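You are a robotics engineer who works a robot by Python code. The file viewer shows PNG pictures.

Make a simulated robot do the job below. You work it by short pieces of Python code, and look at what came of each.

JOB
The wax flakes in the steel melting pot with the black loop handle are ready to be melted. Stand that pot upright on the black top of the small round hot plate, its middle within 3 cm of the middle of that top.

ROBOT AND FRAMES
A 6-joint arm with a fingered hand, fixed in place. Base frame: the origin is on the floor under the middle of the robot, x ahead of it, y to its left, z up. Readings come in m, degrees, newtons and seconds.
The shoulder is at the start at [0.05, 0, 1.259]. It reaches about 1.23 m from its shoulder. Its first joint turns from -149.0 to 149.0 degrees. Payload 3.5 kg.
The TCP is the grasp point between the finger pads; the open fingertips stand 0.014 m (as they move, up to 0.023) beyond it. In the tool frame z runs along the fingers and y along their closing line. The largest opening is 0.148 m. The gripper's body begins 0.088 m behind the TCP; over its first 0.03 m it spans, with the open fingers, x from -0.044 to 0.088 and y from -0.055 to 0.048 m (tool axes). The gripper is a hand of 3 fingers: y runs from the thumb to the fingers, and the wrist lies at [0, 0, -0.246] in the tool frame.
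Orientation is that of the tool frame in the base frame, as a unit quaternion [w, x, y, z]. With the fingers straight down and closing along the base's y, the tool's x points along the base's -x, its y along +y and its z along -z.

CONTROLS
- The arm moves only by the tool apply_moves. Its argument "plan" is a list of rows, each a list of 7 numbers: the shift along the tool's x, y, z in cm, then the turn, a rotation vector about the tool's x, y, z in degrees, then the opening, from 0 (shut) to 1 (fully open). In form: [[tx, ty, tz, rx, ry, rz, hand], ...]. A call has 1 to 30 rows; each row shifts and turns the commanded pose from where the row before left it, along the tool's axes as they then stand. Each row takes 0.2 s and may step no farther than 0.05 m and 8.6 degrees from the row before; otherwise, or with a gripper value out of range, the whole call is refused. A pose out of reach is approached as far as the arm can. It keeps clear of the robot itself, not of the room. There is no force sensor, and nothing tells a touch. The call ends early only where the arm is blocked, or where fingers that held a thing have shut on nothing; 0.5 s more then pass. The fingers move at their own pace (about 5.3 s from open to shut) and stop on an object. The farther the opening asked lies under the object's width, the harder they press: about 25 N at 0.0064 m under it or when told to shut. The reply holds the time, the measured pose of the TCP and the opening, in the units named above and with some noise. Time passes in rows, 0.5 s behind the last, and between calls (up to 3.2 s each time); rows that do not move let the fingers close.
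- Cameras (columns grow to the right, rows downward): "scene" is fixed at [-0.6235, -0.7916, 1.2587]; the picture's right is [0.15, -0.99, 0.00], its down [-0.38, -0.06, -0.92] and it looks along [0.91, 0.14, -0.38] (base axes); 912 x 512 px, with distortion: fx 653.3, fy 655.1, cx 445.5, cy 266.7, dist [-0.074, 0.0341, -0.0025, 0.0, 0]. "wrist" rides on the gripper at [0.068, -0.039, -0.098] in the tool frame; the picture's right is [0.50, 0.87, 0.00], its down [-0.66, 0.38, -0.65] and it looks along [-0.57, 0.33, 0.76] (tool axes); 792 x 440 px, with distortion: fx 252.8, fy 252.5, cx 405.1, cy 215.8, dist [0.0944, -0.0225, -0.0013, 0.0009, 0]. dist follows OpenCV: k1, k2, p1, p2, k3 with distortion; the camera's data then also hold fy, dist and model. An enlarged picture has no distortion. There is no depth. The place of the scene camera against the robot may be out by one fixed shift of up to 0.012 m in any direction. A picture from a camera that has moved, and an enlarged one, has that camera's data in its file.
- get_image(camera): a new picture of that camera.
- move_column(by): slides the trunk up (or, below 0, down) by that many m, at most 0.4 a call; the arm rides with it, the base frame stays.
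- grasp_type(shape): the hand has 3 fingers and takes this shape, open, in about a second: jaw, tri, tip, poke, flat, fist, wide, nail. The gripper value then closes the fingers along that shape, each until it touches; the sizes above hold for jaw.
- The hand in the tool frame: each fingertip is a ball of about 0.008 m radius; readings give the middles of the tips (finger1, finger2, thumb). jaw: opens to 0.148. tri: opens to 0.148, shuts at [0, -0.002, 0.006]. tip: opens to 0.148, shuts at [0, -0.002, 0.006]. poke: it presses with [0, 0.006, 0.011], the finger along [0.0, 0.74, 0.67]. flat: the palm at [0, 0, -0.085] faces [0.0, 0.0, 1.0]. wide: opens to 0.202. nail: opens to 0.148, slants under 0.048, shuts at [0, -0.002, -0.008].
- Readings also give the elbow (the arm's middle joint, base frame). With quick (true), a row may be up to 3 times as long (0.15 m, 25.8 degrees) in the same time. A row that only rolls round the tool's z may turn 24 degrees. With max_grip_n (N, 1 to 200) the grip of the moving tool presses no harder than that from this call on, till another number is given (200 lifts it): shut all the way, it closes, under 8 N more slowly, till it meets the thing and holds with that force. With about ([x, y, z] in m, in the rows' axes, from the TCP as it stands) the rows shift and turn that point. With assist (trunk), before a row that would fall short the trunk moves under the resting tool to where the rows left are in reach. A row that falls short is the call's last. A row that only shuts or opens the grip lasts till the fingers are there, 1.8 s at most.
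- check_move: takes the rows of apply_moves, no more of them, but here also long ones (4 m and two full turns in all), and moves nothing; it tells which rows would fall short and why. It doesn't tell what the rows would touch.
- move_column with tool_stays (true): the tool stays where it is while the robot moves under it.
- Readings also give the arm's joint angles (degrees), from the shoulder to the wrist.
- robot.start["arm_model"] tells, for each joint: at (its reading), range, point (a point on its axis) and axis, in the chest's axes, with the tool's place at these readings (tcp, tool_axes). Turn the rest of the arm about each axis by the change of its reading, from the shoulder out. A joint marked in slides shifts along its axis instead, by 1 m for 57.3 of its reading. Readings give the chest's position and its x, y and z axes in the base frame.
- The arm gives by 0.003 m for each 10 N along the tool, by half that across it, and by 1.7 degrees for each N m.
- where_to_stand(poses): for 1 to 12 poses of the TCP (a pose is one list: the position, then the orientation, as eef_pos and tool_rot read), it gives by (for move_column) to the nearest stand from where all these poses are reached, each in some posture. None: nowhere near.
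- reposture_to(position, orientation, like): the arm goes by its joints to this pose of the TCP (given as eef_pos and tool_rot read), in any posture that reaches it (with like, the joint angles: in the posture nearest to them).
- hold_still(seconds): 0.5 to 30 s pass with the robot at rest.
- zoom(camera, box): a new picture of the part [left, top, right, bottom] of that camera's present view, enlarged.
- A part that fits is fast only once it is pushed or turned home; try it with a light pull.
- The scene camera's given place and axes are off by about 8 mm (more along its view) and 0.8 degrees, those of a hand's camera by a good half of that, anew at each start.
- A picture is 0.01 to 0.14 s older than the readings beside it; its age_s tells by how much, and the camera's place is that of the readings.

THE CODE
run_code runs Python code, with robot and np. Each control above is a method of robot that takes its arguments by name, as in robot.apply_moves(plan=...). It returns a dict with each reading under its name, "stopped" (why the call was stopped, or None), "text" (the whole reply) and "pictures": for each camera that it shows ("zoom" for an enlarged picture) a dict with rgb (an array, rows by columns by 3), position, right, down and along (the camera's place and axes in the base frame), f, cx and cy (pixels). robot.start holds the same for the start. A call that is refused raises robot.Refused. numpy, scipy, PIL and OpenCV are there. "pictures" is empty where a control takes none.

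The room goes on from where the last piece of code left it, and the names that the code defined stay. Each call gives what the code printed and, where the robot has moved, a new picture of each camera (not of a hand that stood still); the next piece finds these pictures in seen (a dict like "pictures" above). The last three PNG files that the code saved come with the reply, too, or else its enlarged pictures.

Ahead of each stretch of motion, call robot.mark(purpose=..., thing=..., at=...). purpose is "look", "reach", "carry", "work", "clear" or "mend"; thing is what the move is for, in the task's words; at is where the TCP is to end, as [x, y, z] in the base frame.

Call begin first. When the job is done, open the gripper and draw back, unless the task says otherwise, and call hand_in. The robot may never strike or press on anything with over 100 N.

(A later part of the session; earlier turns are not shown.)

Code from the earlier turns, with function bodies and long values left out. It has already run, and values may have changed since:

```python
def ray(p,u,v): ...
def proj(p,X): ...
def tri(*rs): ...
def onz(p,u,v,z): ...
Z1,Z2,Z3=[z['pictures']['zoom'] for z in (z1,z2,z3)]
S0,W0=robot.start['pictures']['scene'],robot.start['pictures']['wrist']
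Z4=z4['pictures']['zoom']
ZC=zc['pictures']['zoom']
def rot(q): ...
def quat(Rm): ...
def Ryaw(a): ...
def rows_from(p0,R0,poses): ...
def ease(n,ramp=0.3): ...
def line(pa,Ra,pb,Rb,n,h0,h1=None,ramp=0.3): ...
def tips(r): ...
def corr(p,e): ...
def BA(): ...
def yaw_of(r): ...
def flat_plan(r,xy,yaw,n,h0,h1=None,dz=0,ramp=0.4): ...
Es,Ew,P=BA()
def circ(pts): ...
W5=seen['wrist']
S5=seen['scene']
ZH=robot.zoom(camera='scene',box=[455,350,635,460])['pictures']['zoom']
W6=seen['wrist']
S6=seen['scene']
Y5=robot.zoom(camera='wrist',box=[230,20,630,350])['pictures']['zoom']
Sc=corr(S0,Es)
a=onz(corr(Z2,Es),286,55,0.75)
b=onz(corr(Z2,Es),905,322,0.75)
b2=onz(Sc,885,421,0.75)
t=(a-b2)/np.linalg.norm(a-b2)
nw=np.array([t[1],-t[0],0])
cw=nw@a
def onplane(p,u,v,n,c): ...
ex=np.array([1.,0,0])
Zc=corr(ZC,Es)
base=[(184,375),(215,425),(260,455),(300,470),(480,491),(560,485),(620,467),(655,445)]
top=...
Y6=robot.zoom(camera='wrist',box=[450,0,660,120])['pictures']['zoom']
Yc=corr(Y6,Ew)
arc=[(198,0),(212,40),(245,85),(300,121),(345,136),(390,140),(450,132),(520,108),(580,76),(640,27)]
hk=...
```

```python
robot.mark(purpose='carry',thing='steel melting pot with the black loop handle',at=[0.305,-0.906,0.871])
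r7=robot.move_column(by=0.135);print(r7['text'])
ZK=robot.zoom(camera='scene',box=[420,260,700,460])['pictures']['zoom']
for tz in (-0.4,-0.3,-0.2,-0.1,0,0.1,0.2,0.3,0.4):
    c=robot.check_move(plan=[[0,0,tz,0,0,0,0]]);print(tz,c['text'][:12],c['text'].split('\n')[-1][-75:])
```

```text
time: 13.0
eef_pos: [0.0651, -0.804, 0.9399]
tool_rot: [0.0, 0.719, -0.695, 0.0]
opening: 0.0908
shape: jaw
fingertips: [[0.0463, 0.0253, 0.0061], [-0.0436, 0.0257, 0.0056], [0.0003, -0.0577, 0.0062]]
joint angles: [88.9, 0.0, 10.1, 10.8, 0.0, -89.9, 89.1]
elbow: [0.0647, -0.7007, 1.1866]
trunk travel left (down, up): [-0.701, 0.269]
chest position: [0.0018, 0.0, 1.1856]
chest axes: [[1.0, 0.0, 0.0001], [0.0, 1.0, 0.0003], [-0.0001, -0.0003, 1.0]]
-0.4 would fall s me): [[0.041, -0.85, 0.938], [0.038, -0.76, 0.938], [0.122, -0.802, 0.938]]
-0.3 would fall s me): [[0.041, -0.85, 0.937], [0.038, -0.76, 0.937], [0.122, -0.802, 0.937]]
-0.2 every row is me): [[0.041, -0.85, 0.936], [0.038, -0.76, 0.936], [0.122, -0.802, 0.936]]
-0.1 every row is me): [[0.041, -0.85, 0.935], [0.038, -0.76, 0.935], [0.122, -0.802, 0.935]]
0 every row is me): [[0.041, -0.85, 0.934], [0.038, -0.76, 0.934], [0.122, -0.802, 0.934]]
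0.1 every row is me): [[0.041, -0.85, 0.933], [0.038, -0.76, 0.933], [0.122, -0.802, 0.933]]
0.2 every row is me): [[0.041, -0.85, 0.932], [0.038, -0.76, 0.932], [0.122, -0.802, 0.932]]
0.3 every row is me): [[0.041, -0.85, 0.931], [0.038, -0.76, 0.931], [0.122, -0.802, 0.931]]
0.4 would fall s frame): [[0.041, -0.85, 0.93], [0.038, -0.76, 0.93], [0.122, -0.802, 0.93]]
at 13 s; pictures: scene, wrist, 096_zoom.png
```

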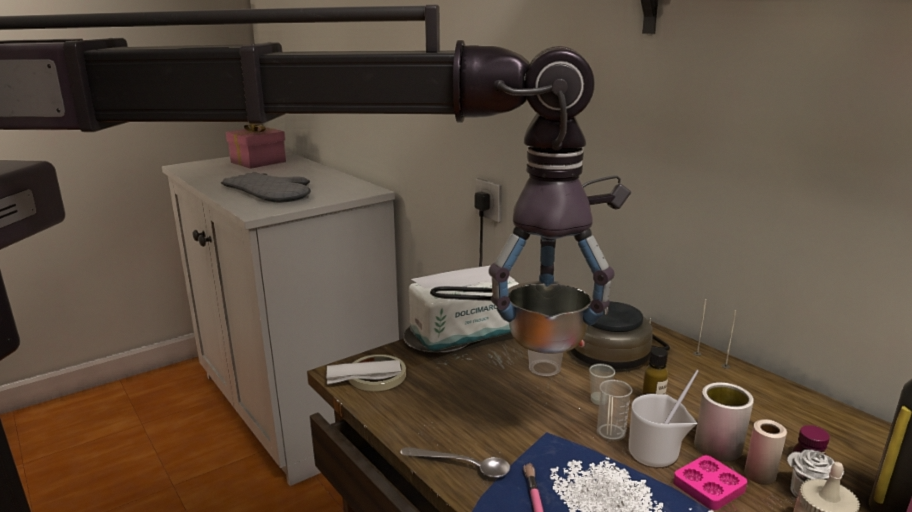

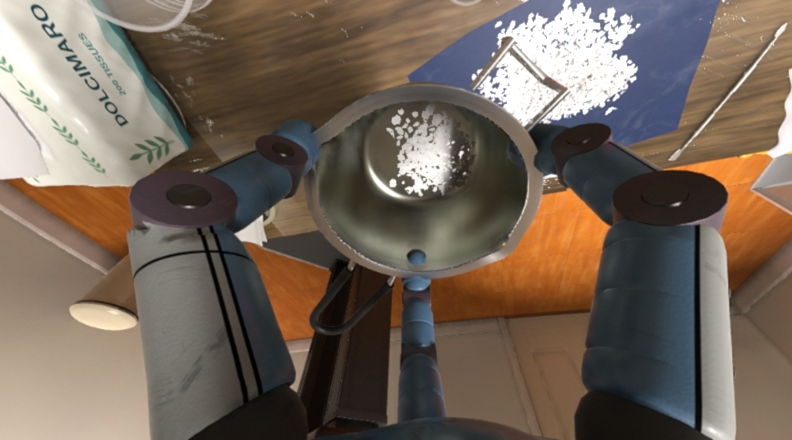

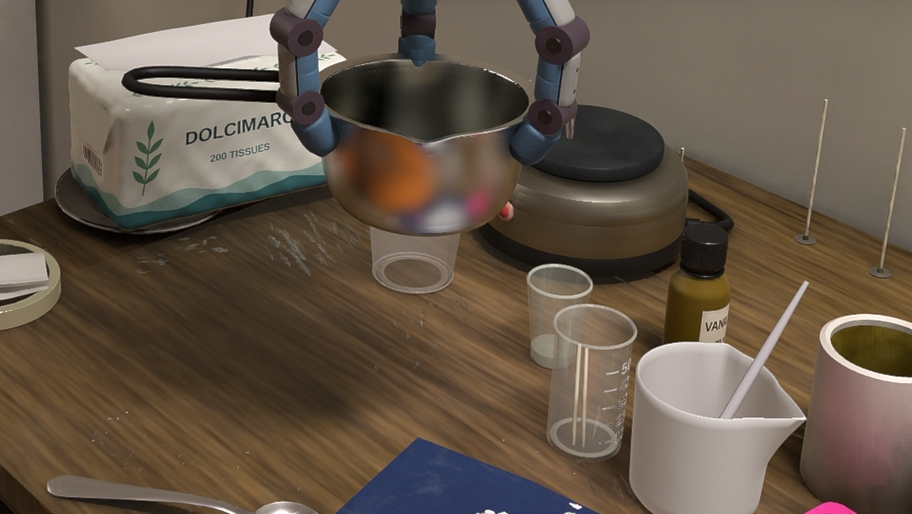

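```python
W7=seen['wrist'];S7=seen['scene']
goal=np.array([0.304,-0.906]);gy=65
plan=flat_plan(r7,goal,gy,12,0.0,ramp=0.4)
c=robot.check_move(plan=plan)['text'];print(c)
if c.startswith('every'):
    robot.mark(purpose='carry',thing='steel melting pot with the black loop handle',at=[0.304,-0.906,0.871])
    r8=robot.apply_moves(plan=plan);print(r8['text'])
    ZL=robot.zoom(camera='scene',box=[490,210,730,390])['pictures']['zoom']
```

```text
every row is in reach
fingertips at the last pose, as now bent (base frame): [[0.261, -0.936, 0.934], [0.299, -0.855, 0.934], [0.355, -0.93, 0.934]]
time: 15.7
eef_pos: [0.3042, -0.9059, 0.9404]
tool_rot: [0.0, -0.537, 0.843, 0.0]
opening: 0.0911
shape: jaw
fingertips: [[0.0463, 0.0253, 0.0061], [-0.0429, 0.0252, 0.0063], [0.0001, -0.0582, 0.006]]
joint angles: [74.3, 0.0, 14.0, 14.7, -0.1, -90.1, 130.7]
elbow: [0.2754, -0.8086, 1.1851]
joints allow a turn about the tool's z of: [40.0, -300.0]
trunk travel left (down, up): [-0.701, 0.269]
chest position: [0.0019, 0.0001, 1.1854]
chest axes: [[1.0, 0.0, 0.0], [0.0, 1.0, 0.0002], [0.0, -0.0002, 1.0]]
at 16 s; pictures: scene, wrist, 109_zoom.png
```

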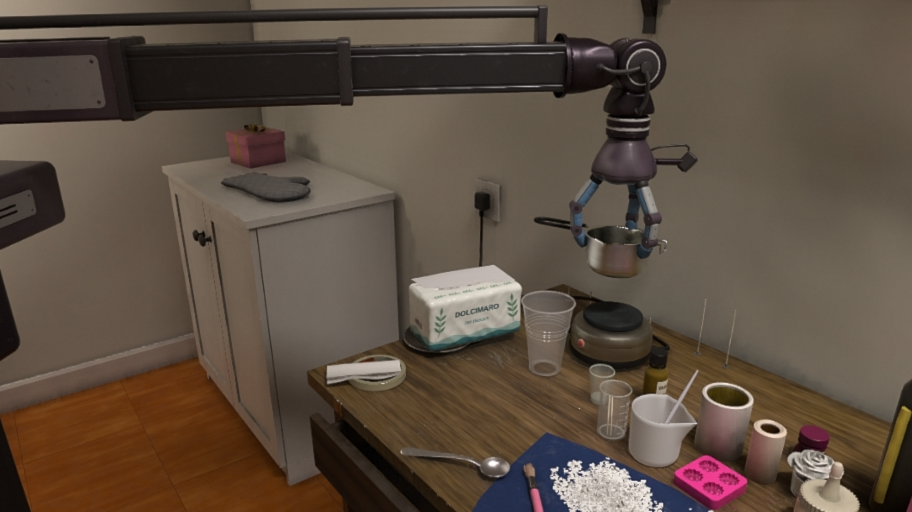

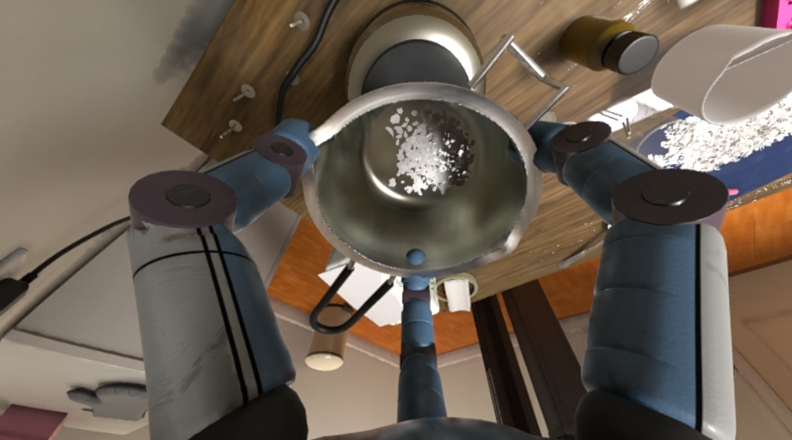

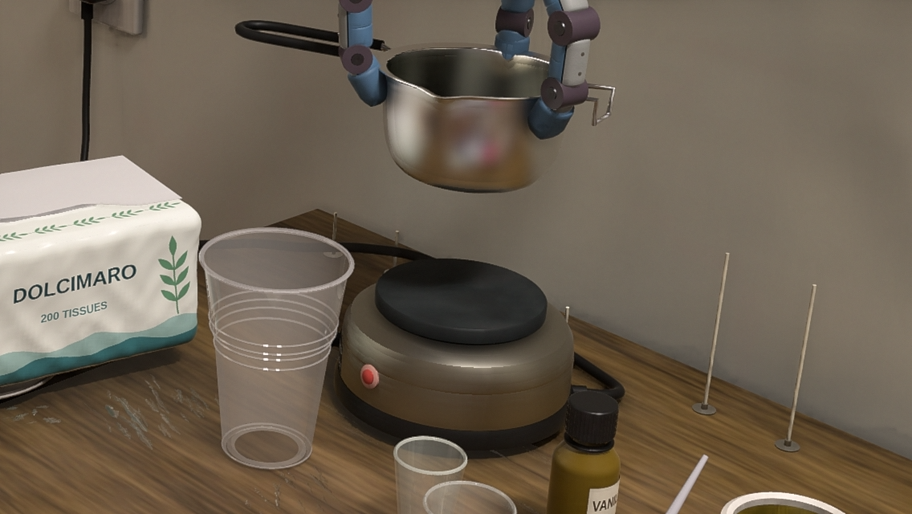

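```python
W8=seen['wrist'];S8=seen['scene']
Y7=robot.zoom(camera='wrist',box=[320,0,530,120])['pictures']['zoom']
ZM=robot.zoom(camera='scene',box=[525,200,685,290])['pictures']['zoom']
```

```text
at 16 s; pictures: 111_zoom.png, 112_zoom.png
```

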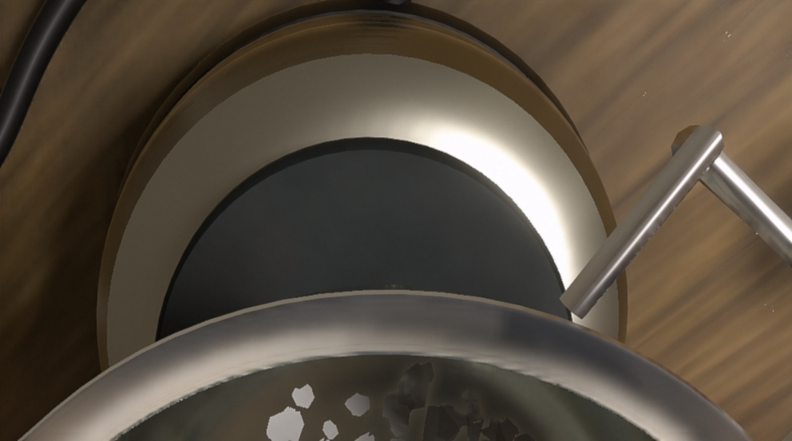

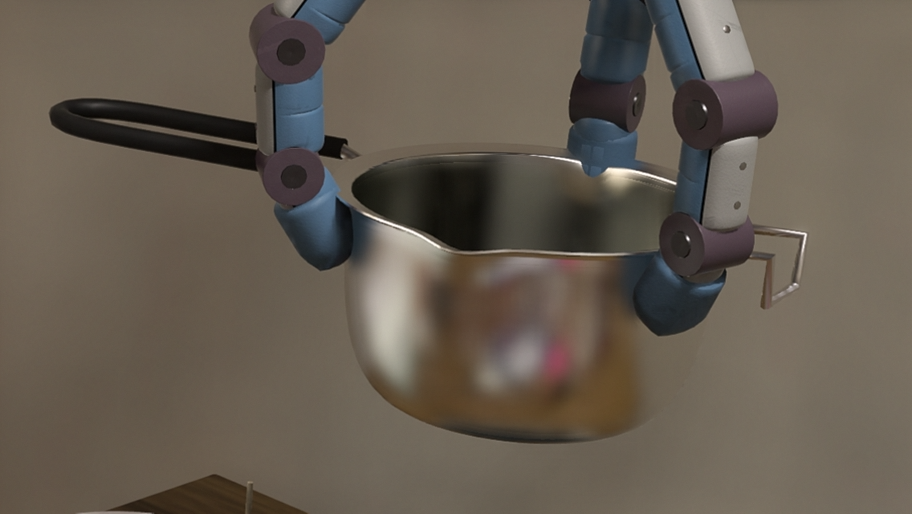

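```python
arcw=[(166,320),(180,275),(210,224),(250,186),(300,159),(360,148),(420,154),(470,176),(520,220),(550,268)]
for z in (0.811,0.813,0.815,0.817,0.819):
    print(z,circ([onz(Zc,u,v,z) for u,v in top]),circ([onz(corr(Y7,Ew),u,v,z) for u,v in arcw]))
print('wick base',tri(ray(corr(Z2,Es),820,330),ray(corr(W8,Ew),300,21)))
print('cap',tri(ray(corr(ZC,Es),716,393),ray(corr(W8,Ew),638,54)))
T8=tips(r8);print(proj(corr(ZM,Es),T8))
print('hookF',tri(ray(corr(ZM,Es),804,234),ray(corr(Y7,Ew),706,137)))
print('hend',tri(ray(corr(ZM,Es),62,112),ray(corr(W8,Ew),326,330)))
print('spN',tri(ray(corr(ZM,Es),455,253),ray(corr(W8,Ew),512,252)))
```

```text
0.811 (array([ 0.314 , -0.9085,  0.0456]), np.float64(0.0010084180578182125)) (array([ 0.3028, -0.909 ,  0.0444]), np.float64(0.00012119665628186616))
0.813 (array([ 0.3098, -0.908 ,  0.0454]), np.float64(0.001003899140149013)) (array([ 0.303 , -0.9096,  0.044 ]), np.float64(0.00012011276255149972))
0.815 (array([ 0.3055, -0.9075,  0.0452]), np.float64(0.0009993802222469095)) (array([ 0.3031, -0.9102,  0.0436]), np.float64(0.00011902886901393045))
0.817 (array([ 0.3013, -0.907 ,  0.045 ]), np.float64(0.0009948613045319687)) (array([ 0.3032, -0.9109,  0.0432]), np.float64(0.00011794497528276604))
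0.819 (array([ 0.2971, -0.9065,  0.0448]), np.float64(0.0009903423867119593)) (array([ 0.3034, -0.9115,  0.0428]), np.float64(0.0001168610816633664))
wick base (array([ 0.3861, -1.0038,  0.735 ]), [0.060576035727268364, 0.06057603572726883])
cap (array([ 0.1633, -0.9569,  0.8294]), [0.0014005824423134576, 0.0014005824423132913])
[[678.0473 294.5011]
 [342.2268 230.8489]
 [609.078  172.7493]]
hookF (array([ 0.2871, -0.9717,  0.9428]), [0.0012404359048251558, 0.0012404359048248674])
hend (array([ 0.3601, -0.7815,  0.9438]), [0.0006534518098035429, 0.0006534518098036677])
spN (array([ 0.2523, -0.8821,  0.9449]), [0.0014164127583650445, 0.0014164127583649359])
at 16 s; pictures: none, as the robot has not moved
```

```python
robot.mark(purpose='carry',thing='steel melting pot with the black loop handle',at=[0.304,-0.906,0.869])
r9=robot.move_column(by=-0.0715);print(r9['text'])
ZN=robot.zoom(camera='scene',box=[515,255,695,375])['pictures']['zoom']
```

```text
time: 17.1
eef_pos: [0.3049, -0.9053, 0.8686]
tool_rot: [0.0, -0.538, 0.843, 0.0]
opening: 0.0903
shape: jaw
fingertips: [[0.0454, 0.0251, 0.0064], [-0.0437, 0.024, 0.0044], [0.0001, -0.0582, 0.006]]
joint angles: [74.3, 0.0, 14.0, 14.7, -0.1, -90.1, 130.6]
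elbow: [0.2775, -0.8098, 1.1148]
trunk travel left (down, up): [-0.629, 0.341]
chest position: [0.0001, 0.0001, 1.1143]
chest axes: [[1.0, 0.0, 0.0], [0.0, 1.0, 0.0001], [0.0, -0.0001, 1.0]]
at 17 s; pictures: scene, wrist, 114_zoom.png
```

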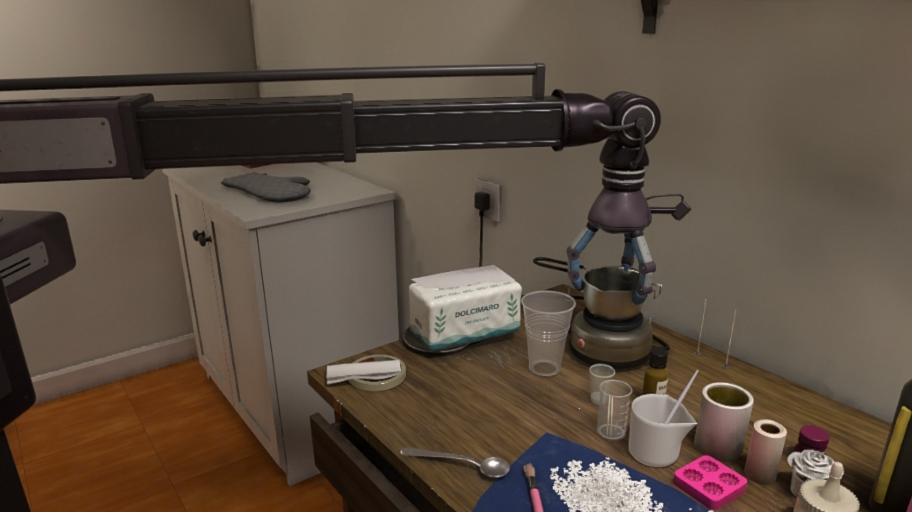

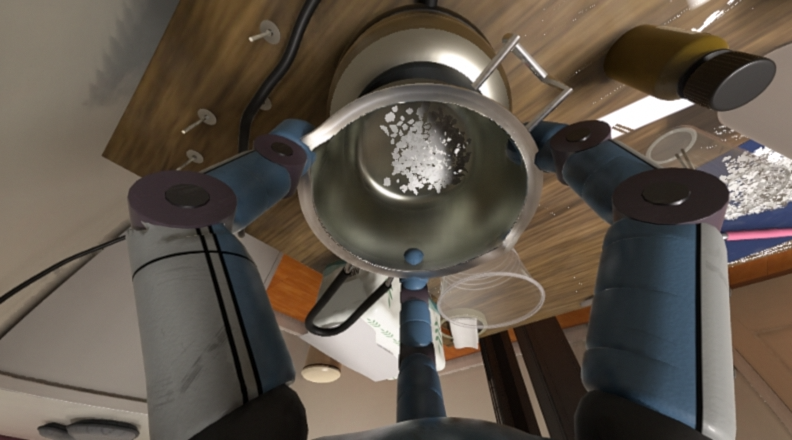

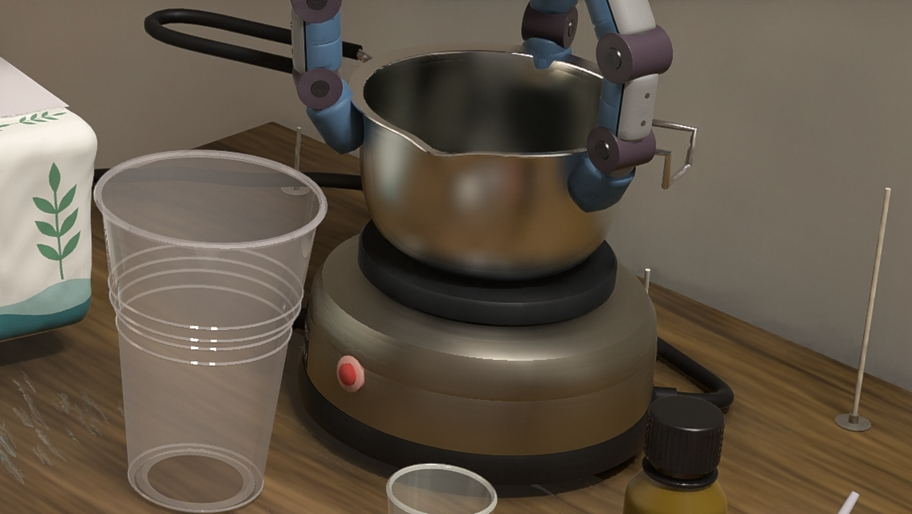

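```python
robot.mark(purpose='clear',thing='steel melting pot with the black loop handle',at=[0.304,-0.906,0.869])
r10=robot.apply_moves(plan=[[0,0,0,0,0,0,0.95]]);print(r10['text'])
ZO=robot.zoom(camera='scene',box=[515,255,695,375])['pictures']['zoom']
```

```text
time: 19.0
eef_pos: [0.3051, -0.9053, 0.8687]
tool_rot: [0.0, -0.538, 0.843, 0.0]
opening: 0.1409
shape: jaw
fingertips: [[0.0684, 0.0387, 0.006], [-0.0683, 0.0397, 0.006], [-0.0007, -0.078, 0.0061]]
joint angles: [74.3, 0.0, 14.0, 14.7, 0.0, -90.0, 130.6]
elbow: [0.2745, -0.8115, 1.1129]
joints allow a turn about the tool's z of: [40.0, -300.0]
trunk travel left (down, up): [-0.629, 0.341]
chest position: [0.0, 0.0001, 1.1143]
chest axes: [[1.0, 0.0, 0.0001], [0.0, 1.0, 0.0001], [-0.0001, -0.0001, 1.0]]
at 19 s; pictures: scene, wrist, 117_zoom.png
```

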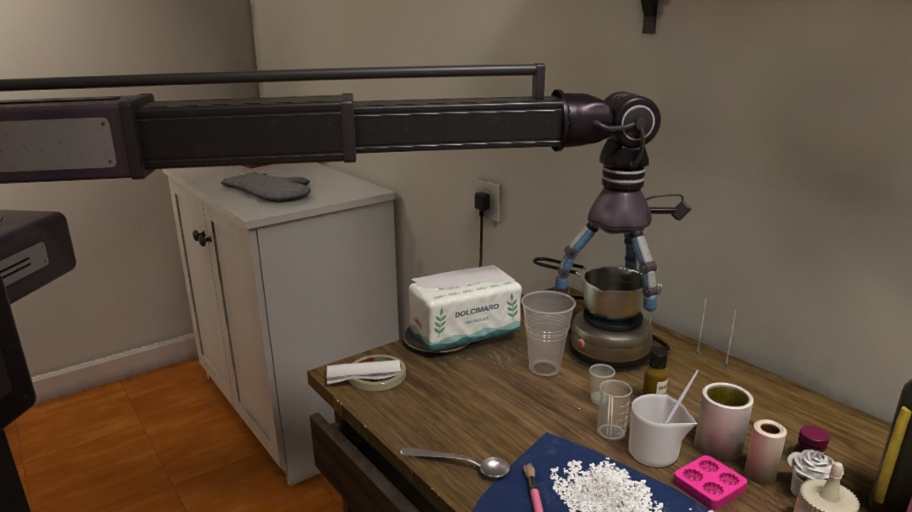

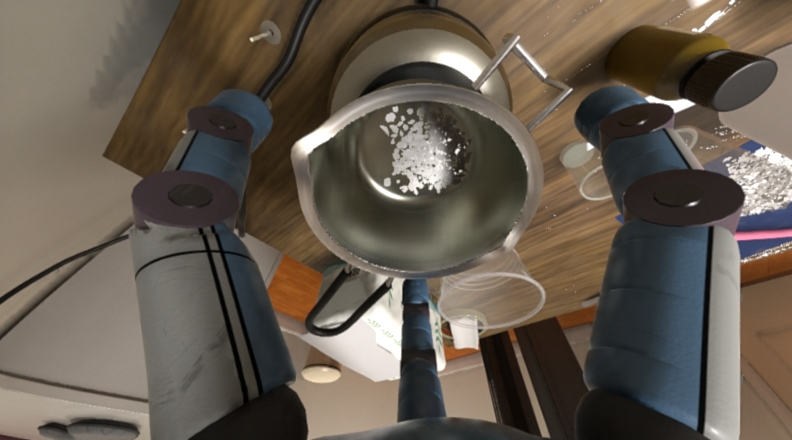

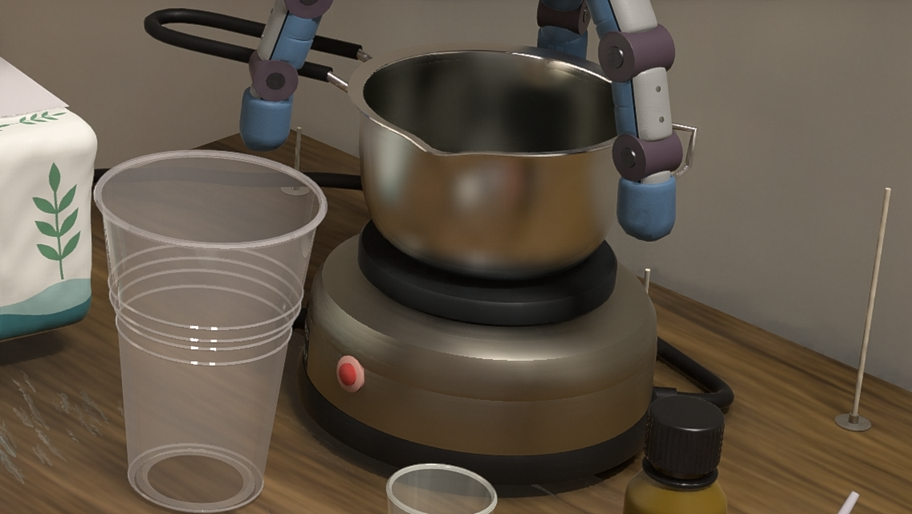

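```python
W10=seen['wrist']
robot.mark(purpose='clear',thing='steel melting pot with the black loop handle',at=[0.17,-0.75,0.94])
r11=robot.move_column(by=0.072);print(r11['text'])
plan=flat_plan(r11,(0.17,-0.75),yaw_of(r11),8,0.95,1.0,ramp=0.4)
c=robot.check_move(plan=plan)['text'];print(c)
if r11['stopped'] is None and r11['eef_pos'][2]>0.93 and c.startswith('every'):
    r12=robot.apply_moves(plan=plan);print(r12['text'])
ZP=robot.zoom(camera='scene',box=[515,245,695,375])['pictures']['zoom']
ZQ=robot.zoom(camera='scene',box=[290,230,912,512])['pictures']['zoom']
```

```text
time: 20.5
eef_pos: [0.3047, -0.9059, 0.9399]
tool_rot: [0.0, -0.538, 0.843, 0.0]
opening: 0.1409
shape: jaw
fingertips: [[0.0684, 0.0387, 0.006], [-0.0683, 0.0397, 0.006], [-0.0007, -0.078, 0.0061]]
joint angles: [74.3, 0.0, 14.0, 14.7, -0.1, -90.0, 130.6]
elbow: [0.2773, -0.8097, 1.1853]
trunk travel left (down, up): [-0.701, 0.269]
chest position: [-0.0013, -0.0003, 1.1855]
chest axes: [[1.0, 0.0, 0.0], [0.0, 1.0, 0.0002], [0.0, -0.0002, 1.0]]
every row is in reach
fingertips at the last pose, as now bent (base frame): [[0.106, -0.795, 0.934], [0.164, -0.671, 0.934], [0.241, -0.783, 0.934]]
time: 21.8
eef_pos: [0.2343, -0.8266, 0.9401]
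tool_rot: [0.001, -0.538, 0.843, 0.0]
opening: 0.1449
shape: jaw
fingertips: [[0.0707, 0.0408, 0.0068], [-0.0704, 0.0406, 0.006], [0.001, -0.0803, 0.0059]]
joint angles: [77.4, 0.0, 11.4, 12.0, 0.0, -90.0, 127.6]
elbow: [0.2134, -0.7288, 1.1861]
out of reach, approached as far as the arm can: row 5 (row 5: the arm can't take that pose from this posture; short by 0.041 m and 0.0 degrees)
joints allow a turn about the tool's z of: [40.0, -300.0]
trunk travel left (down, up): [-0.701, 0.269]
chest position: [-0.0011, -0.0004, 1.1856]
chest axes: [[1.0, 0.0, 0.0], [0.0, 1.0, 0.0002], [0.0, -0.0002, 1.0]]
at 22 s; pictures: scene, wrist, 122_zoom.png, 123_zoom.png
```

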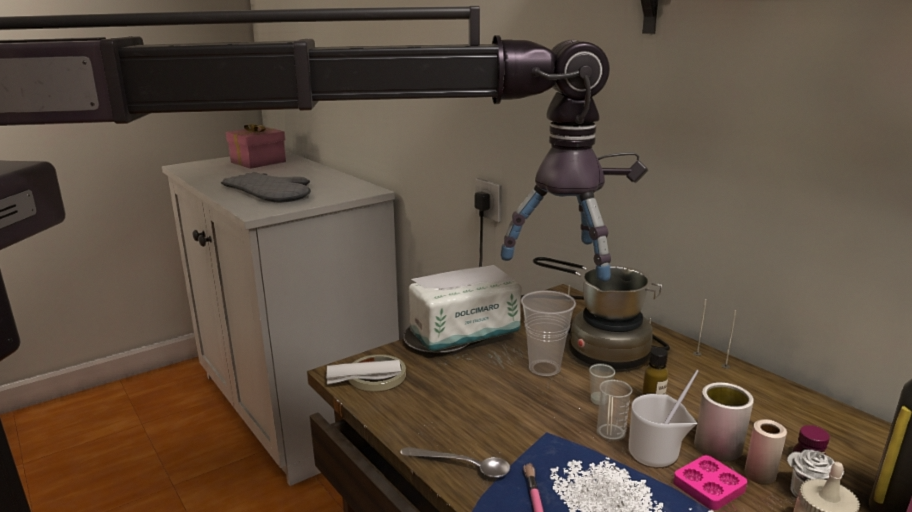

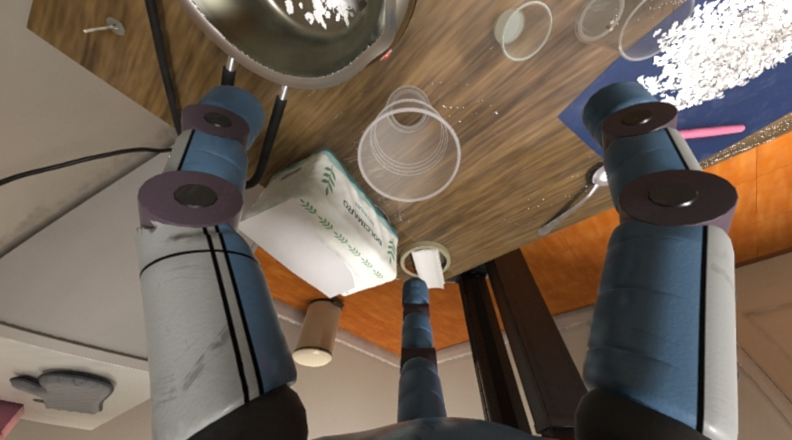

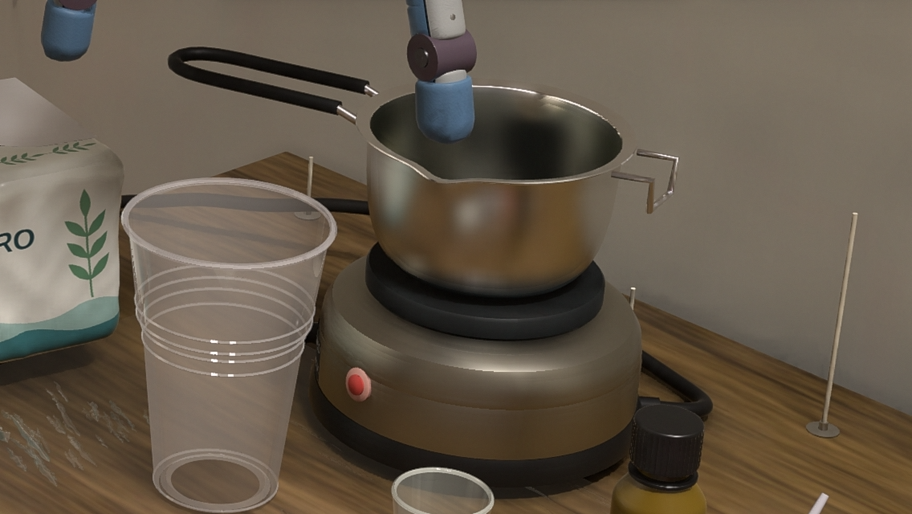

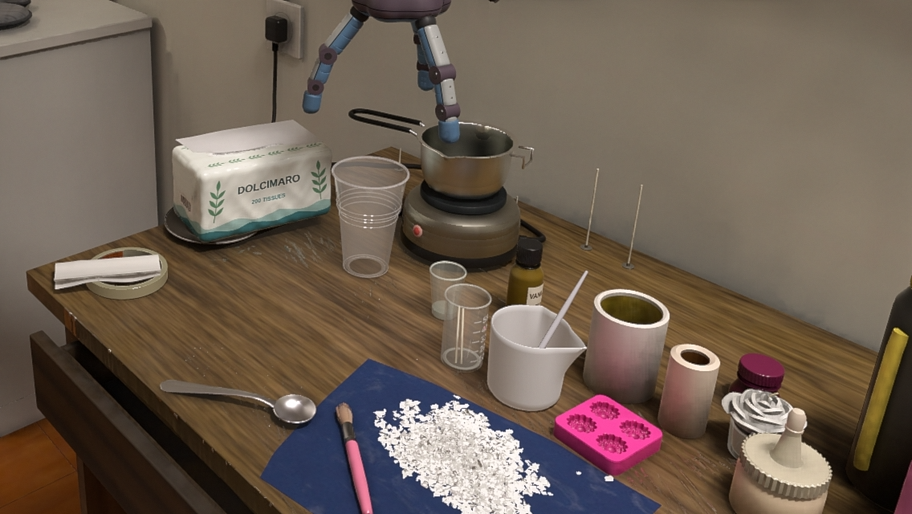

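```python
c=robot.check_move(plan=[[0,0,0,0,0,0,1]]);ft=np.array(c['fingertips at the last pose, as now bent (base frame)']);print(ft)
dz=float(np.clip(0.9338-ft[:,2].mean(),-0.002,0.002))
plan=flat_plan(r12,(0.17,-0.75),yaw_of(r12),5,1.0,dz=dz,ramp=0.4)
c=robot.check_move(plan=plan)['text'];print(dz,c)
if c.startswith('every'):
    robot.mark(purpose='clear',thing='steel melting pot with the black loop handle',at=[0.17,-0.75,0.94])
    r13=robot.apply_moves(plan=plan);print(r13['text'])
ZR=robot.zoom(camera='scene',box=[515,245,695,375])['pictures']['zoom']
print('spN',tri(ray(corr(ZP,Es),438,182),ray(corr(W10,Ew),511,251)))
print('hend',tri(ray(corr(ZP,Es),177,57),ray(corr(W10,Ew),322,332)))
print('hookF',tri(ray(corr(ZP,Es),676,158),ray(corr(W10,Ew),511,37)))
cc,e=circ([onz(corr(W10,Ew),u,v,0.872) for u,v in [(350,101),(385,86),(425,83),(470,90),(510,113),(535,145),(543,180),(535,212),(470,268),(420,277),(370,270),(330,249),(305,215)]])
print('rim',cc,e,'off centre',np.linalg.norm(cc[:2]-[0.303,-0.9085]))
```

```text
[[ 0.169 -0.872  0.939]
 [ 0.228 -0.745  0.939]
 [ 0.309 -0.86   0.939]]
-0.002 every row is in reach
fingertips at the last pose, as now bent (base frame): [[0.105, -0.795, 0.937], [0.164, -0.669, 0.937], [0.245, -0.784, 0.937]]
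time: 23.5
eef_pos: [0.1734, -0.7484, 0.941]
tool_rot: [0.001, -0.538, 0.843, 0.0]
opening: 0.1471
shape: jaw
fingertips: [[0.071, 0.0414, 0.0059], [-0.0712, 0.0416, 0.006], [0.0002, -0.0826, 0.0061]]
joint angles: [80.7, 0.0, 8.8, 9.4, 0.0, -90.0, 124.3]
elbow: [0.1558, -0.6502, 1.1873]
joints allow a turn about the tool's z of: [0.0, 0.0]
trunk travel left (down, up): [-0.701, 0.269]
chest position: [-0.0013, -0.0002, 1.1856]
chest axes: [[1.0, 0.0, 0.0001], [0.0, 1.0, 0.0001], [-0.0001, -0.0001, 1.0]]
spN (array([ 0.2522, -0.8822,  0.8731]), [0.000997460148442439, 0.0009974601484426127])
hend (array([ 0.3613, -0.7833,  0.8753]), [0.0007615817512520081, 0.000761581751252091])
hookF (array([ 0.2866, -0.9716,  0.8739]), [0.000646998795384517, 0.0006469987953848215])
rim [ 0.3042 -0.9059  0.0532] 0.0006552146932000888 off centre 0.002838225415691682
at 23 s; pictures: scene, wrist, 128_zoom.png
```

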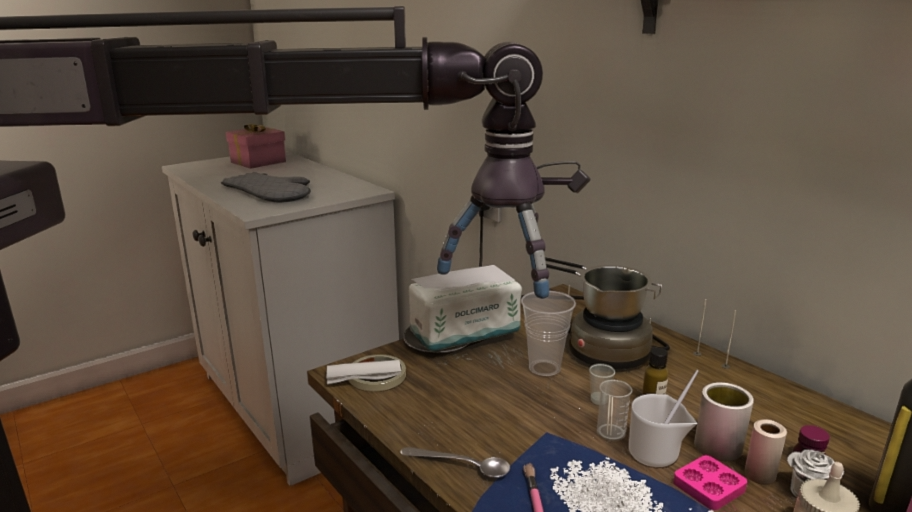

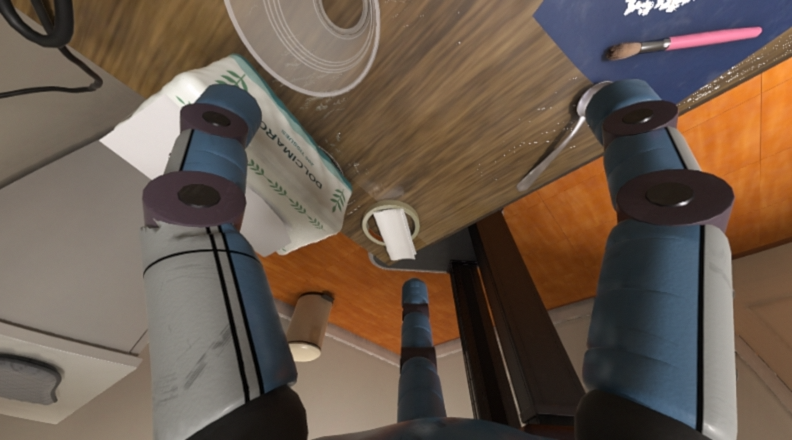

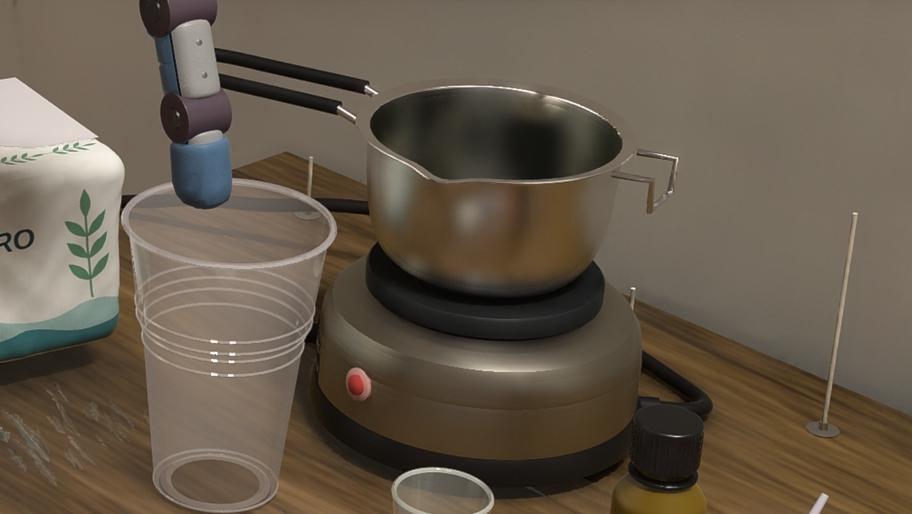

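Request:
hand_in()

```text
Handed in.
```

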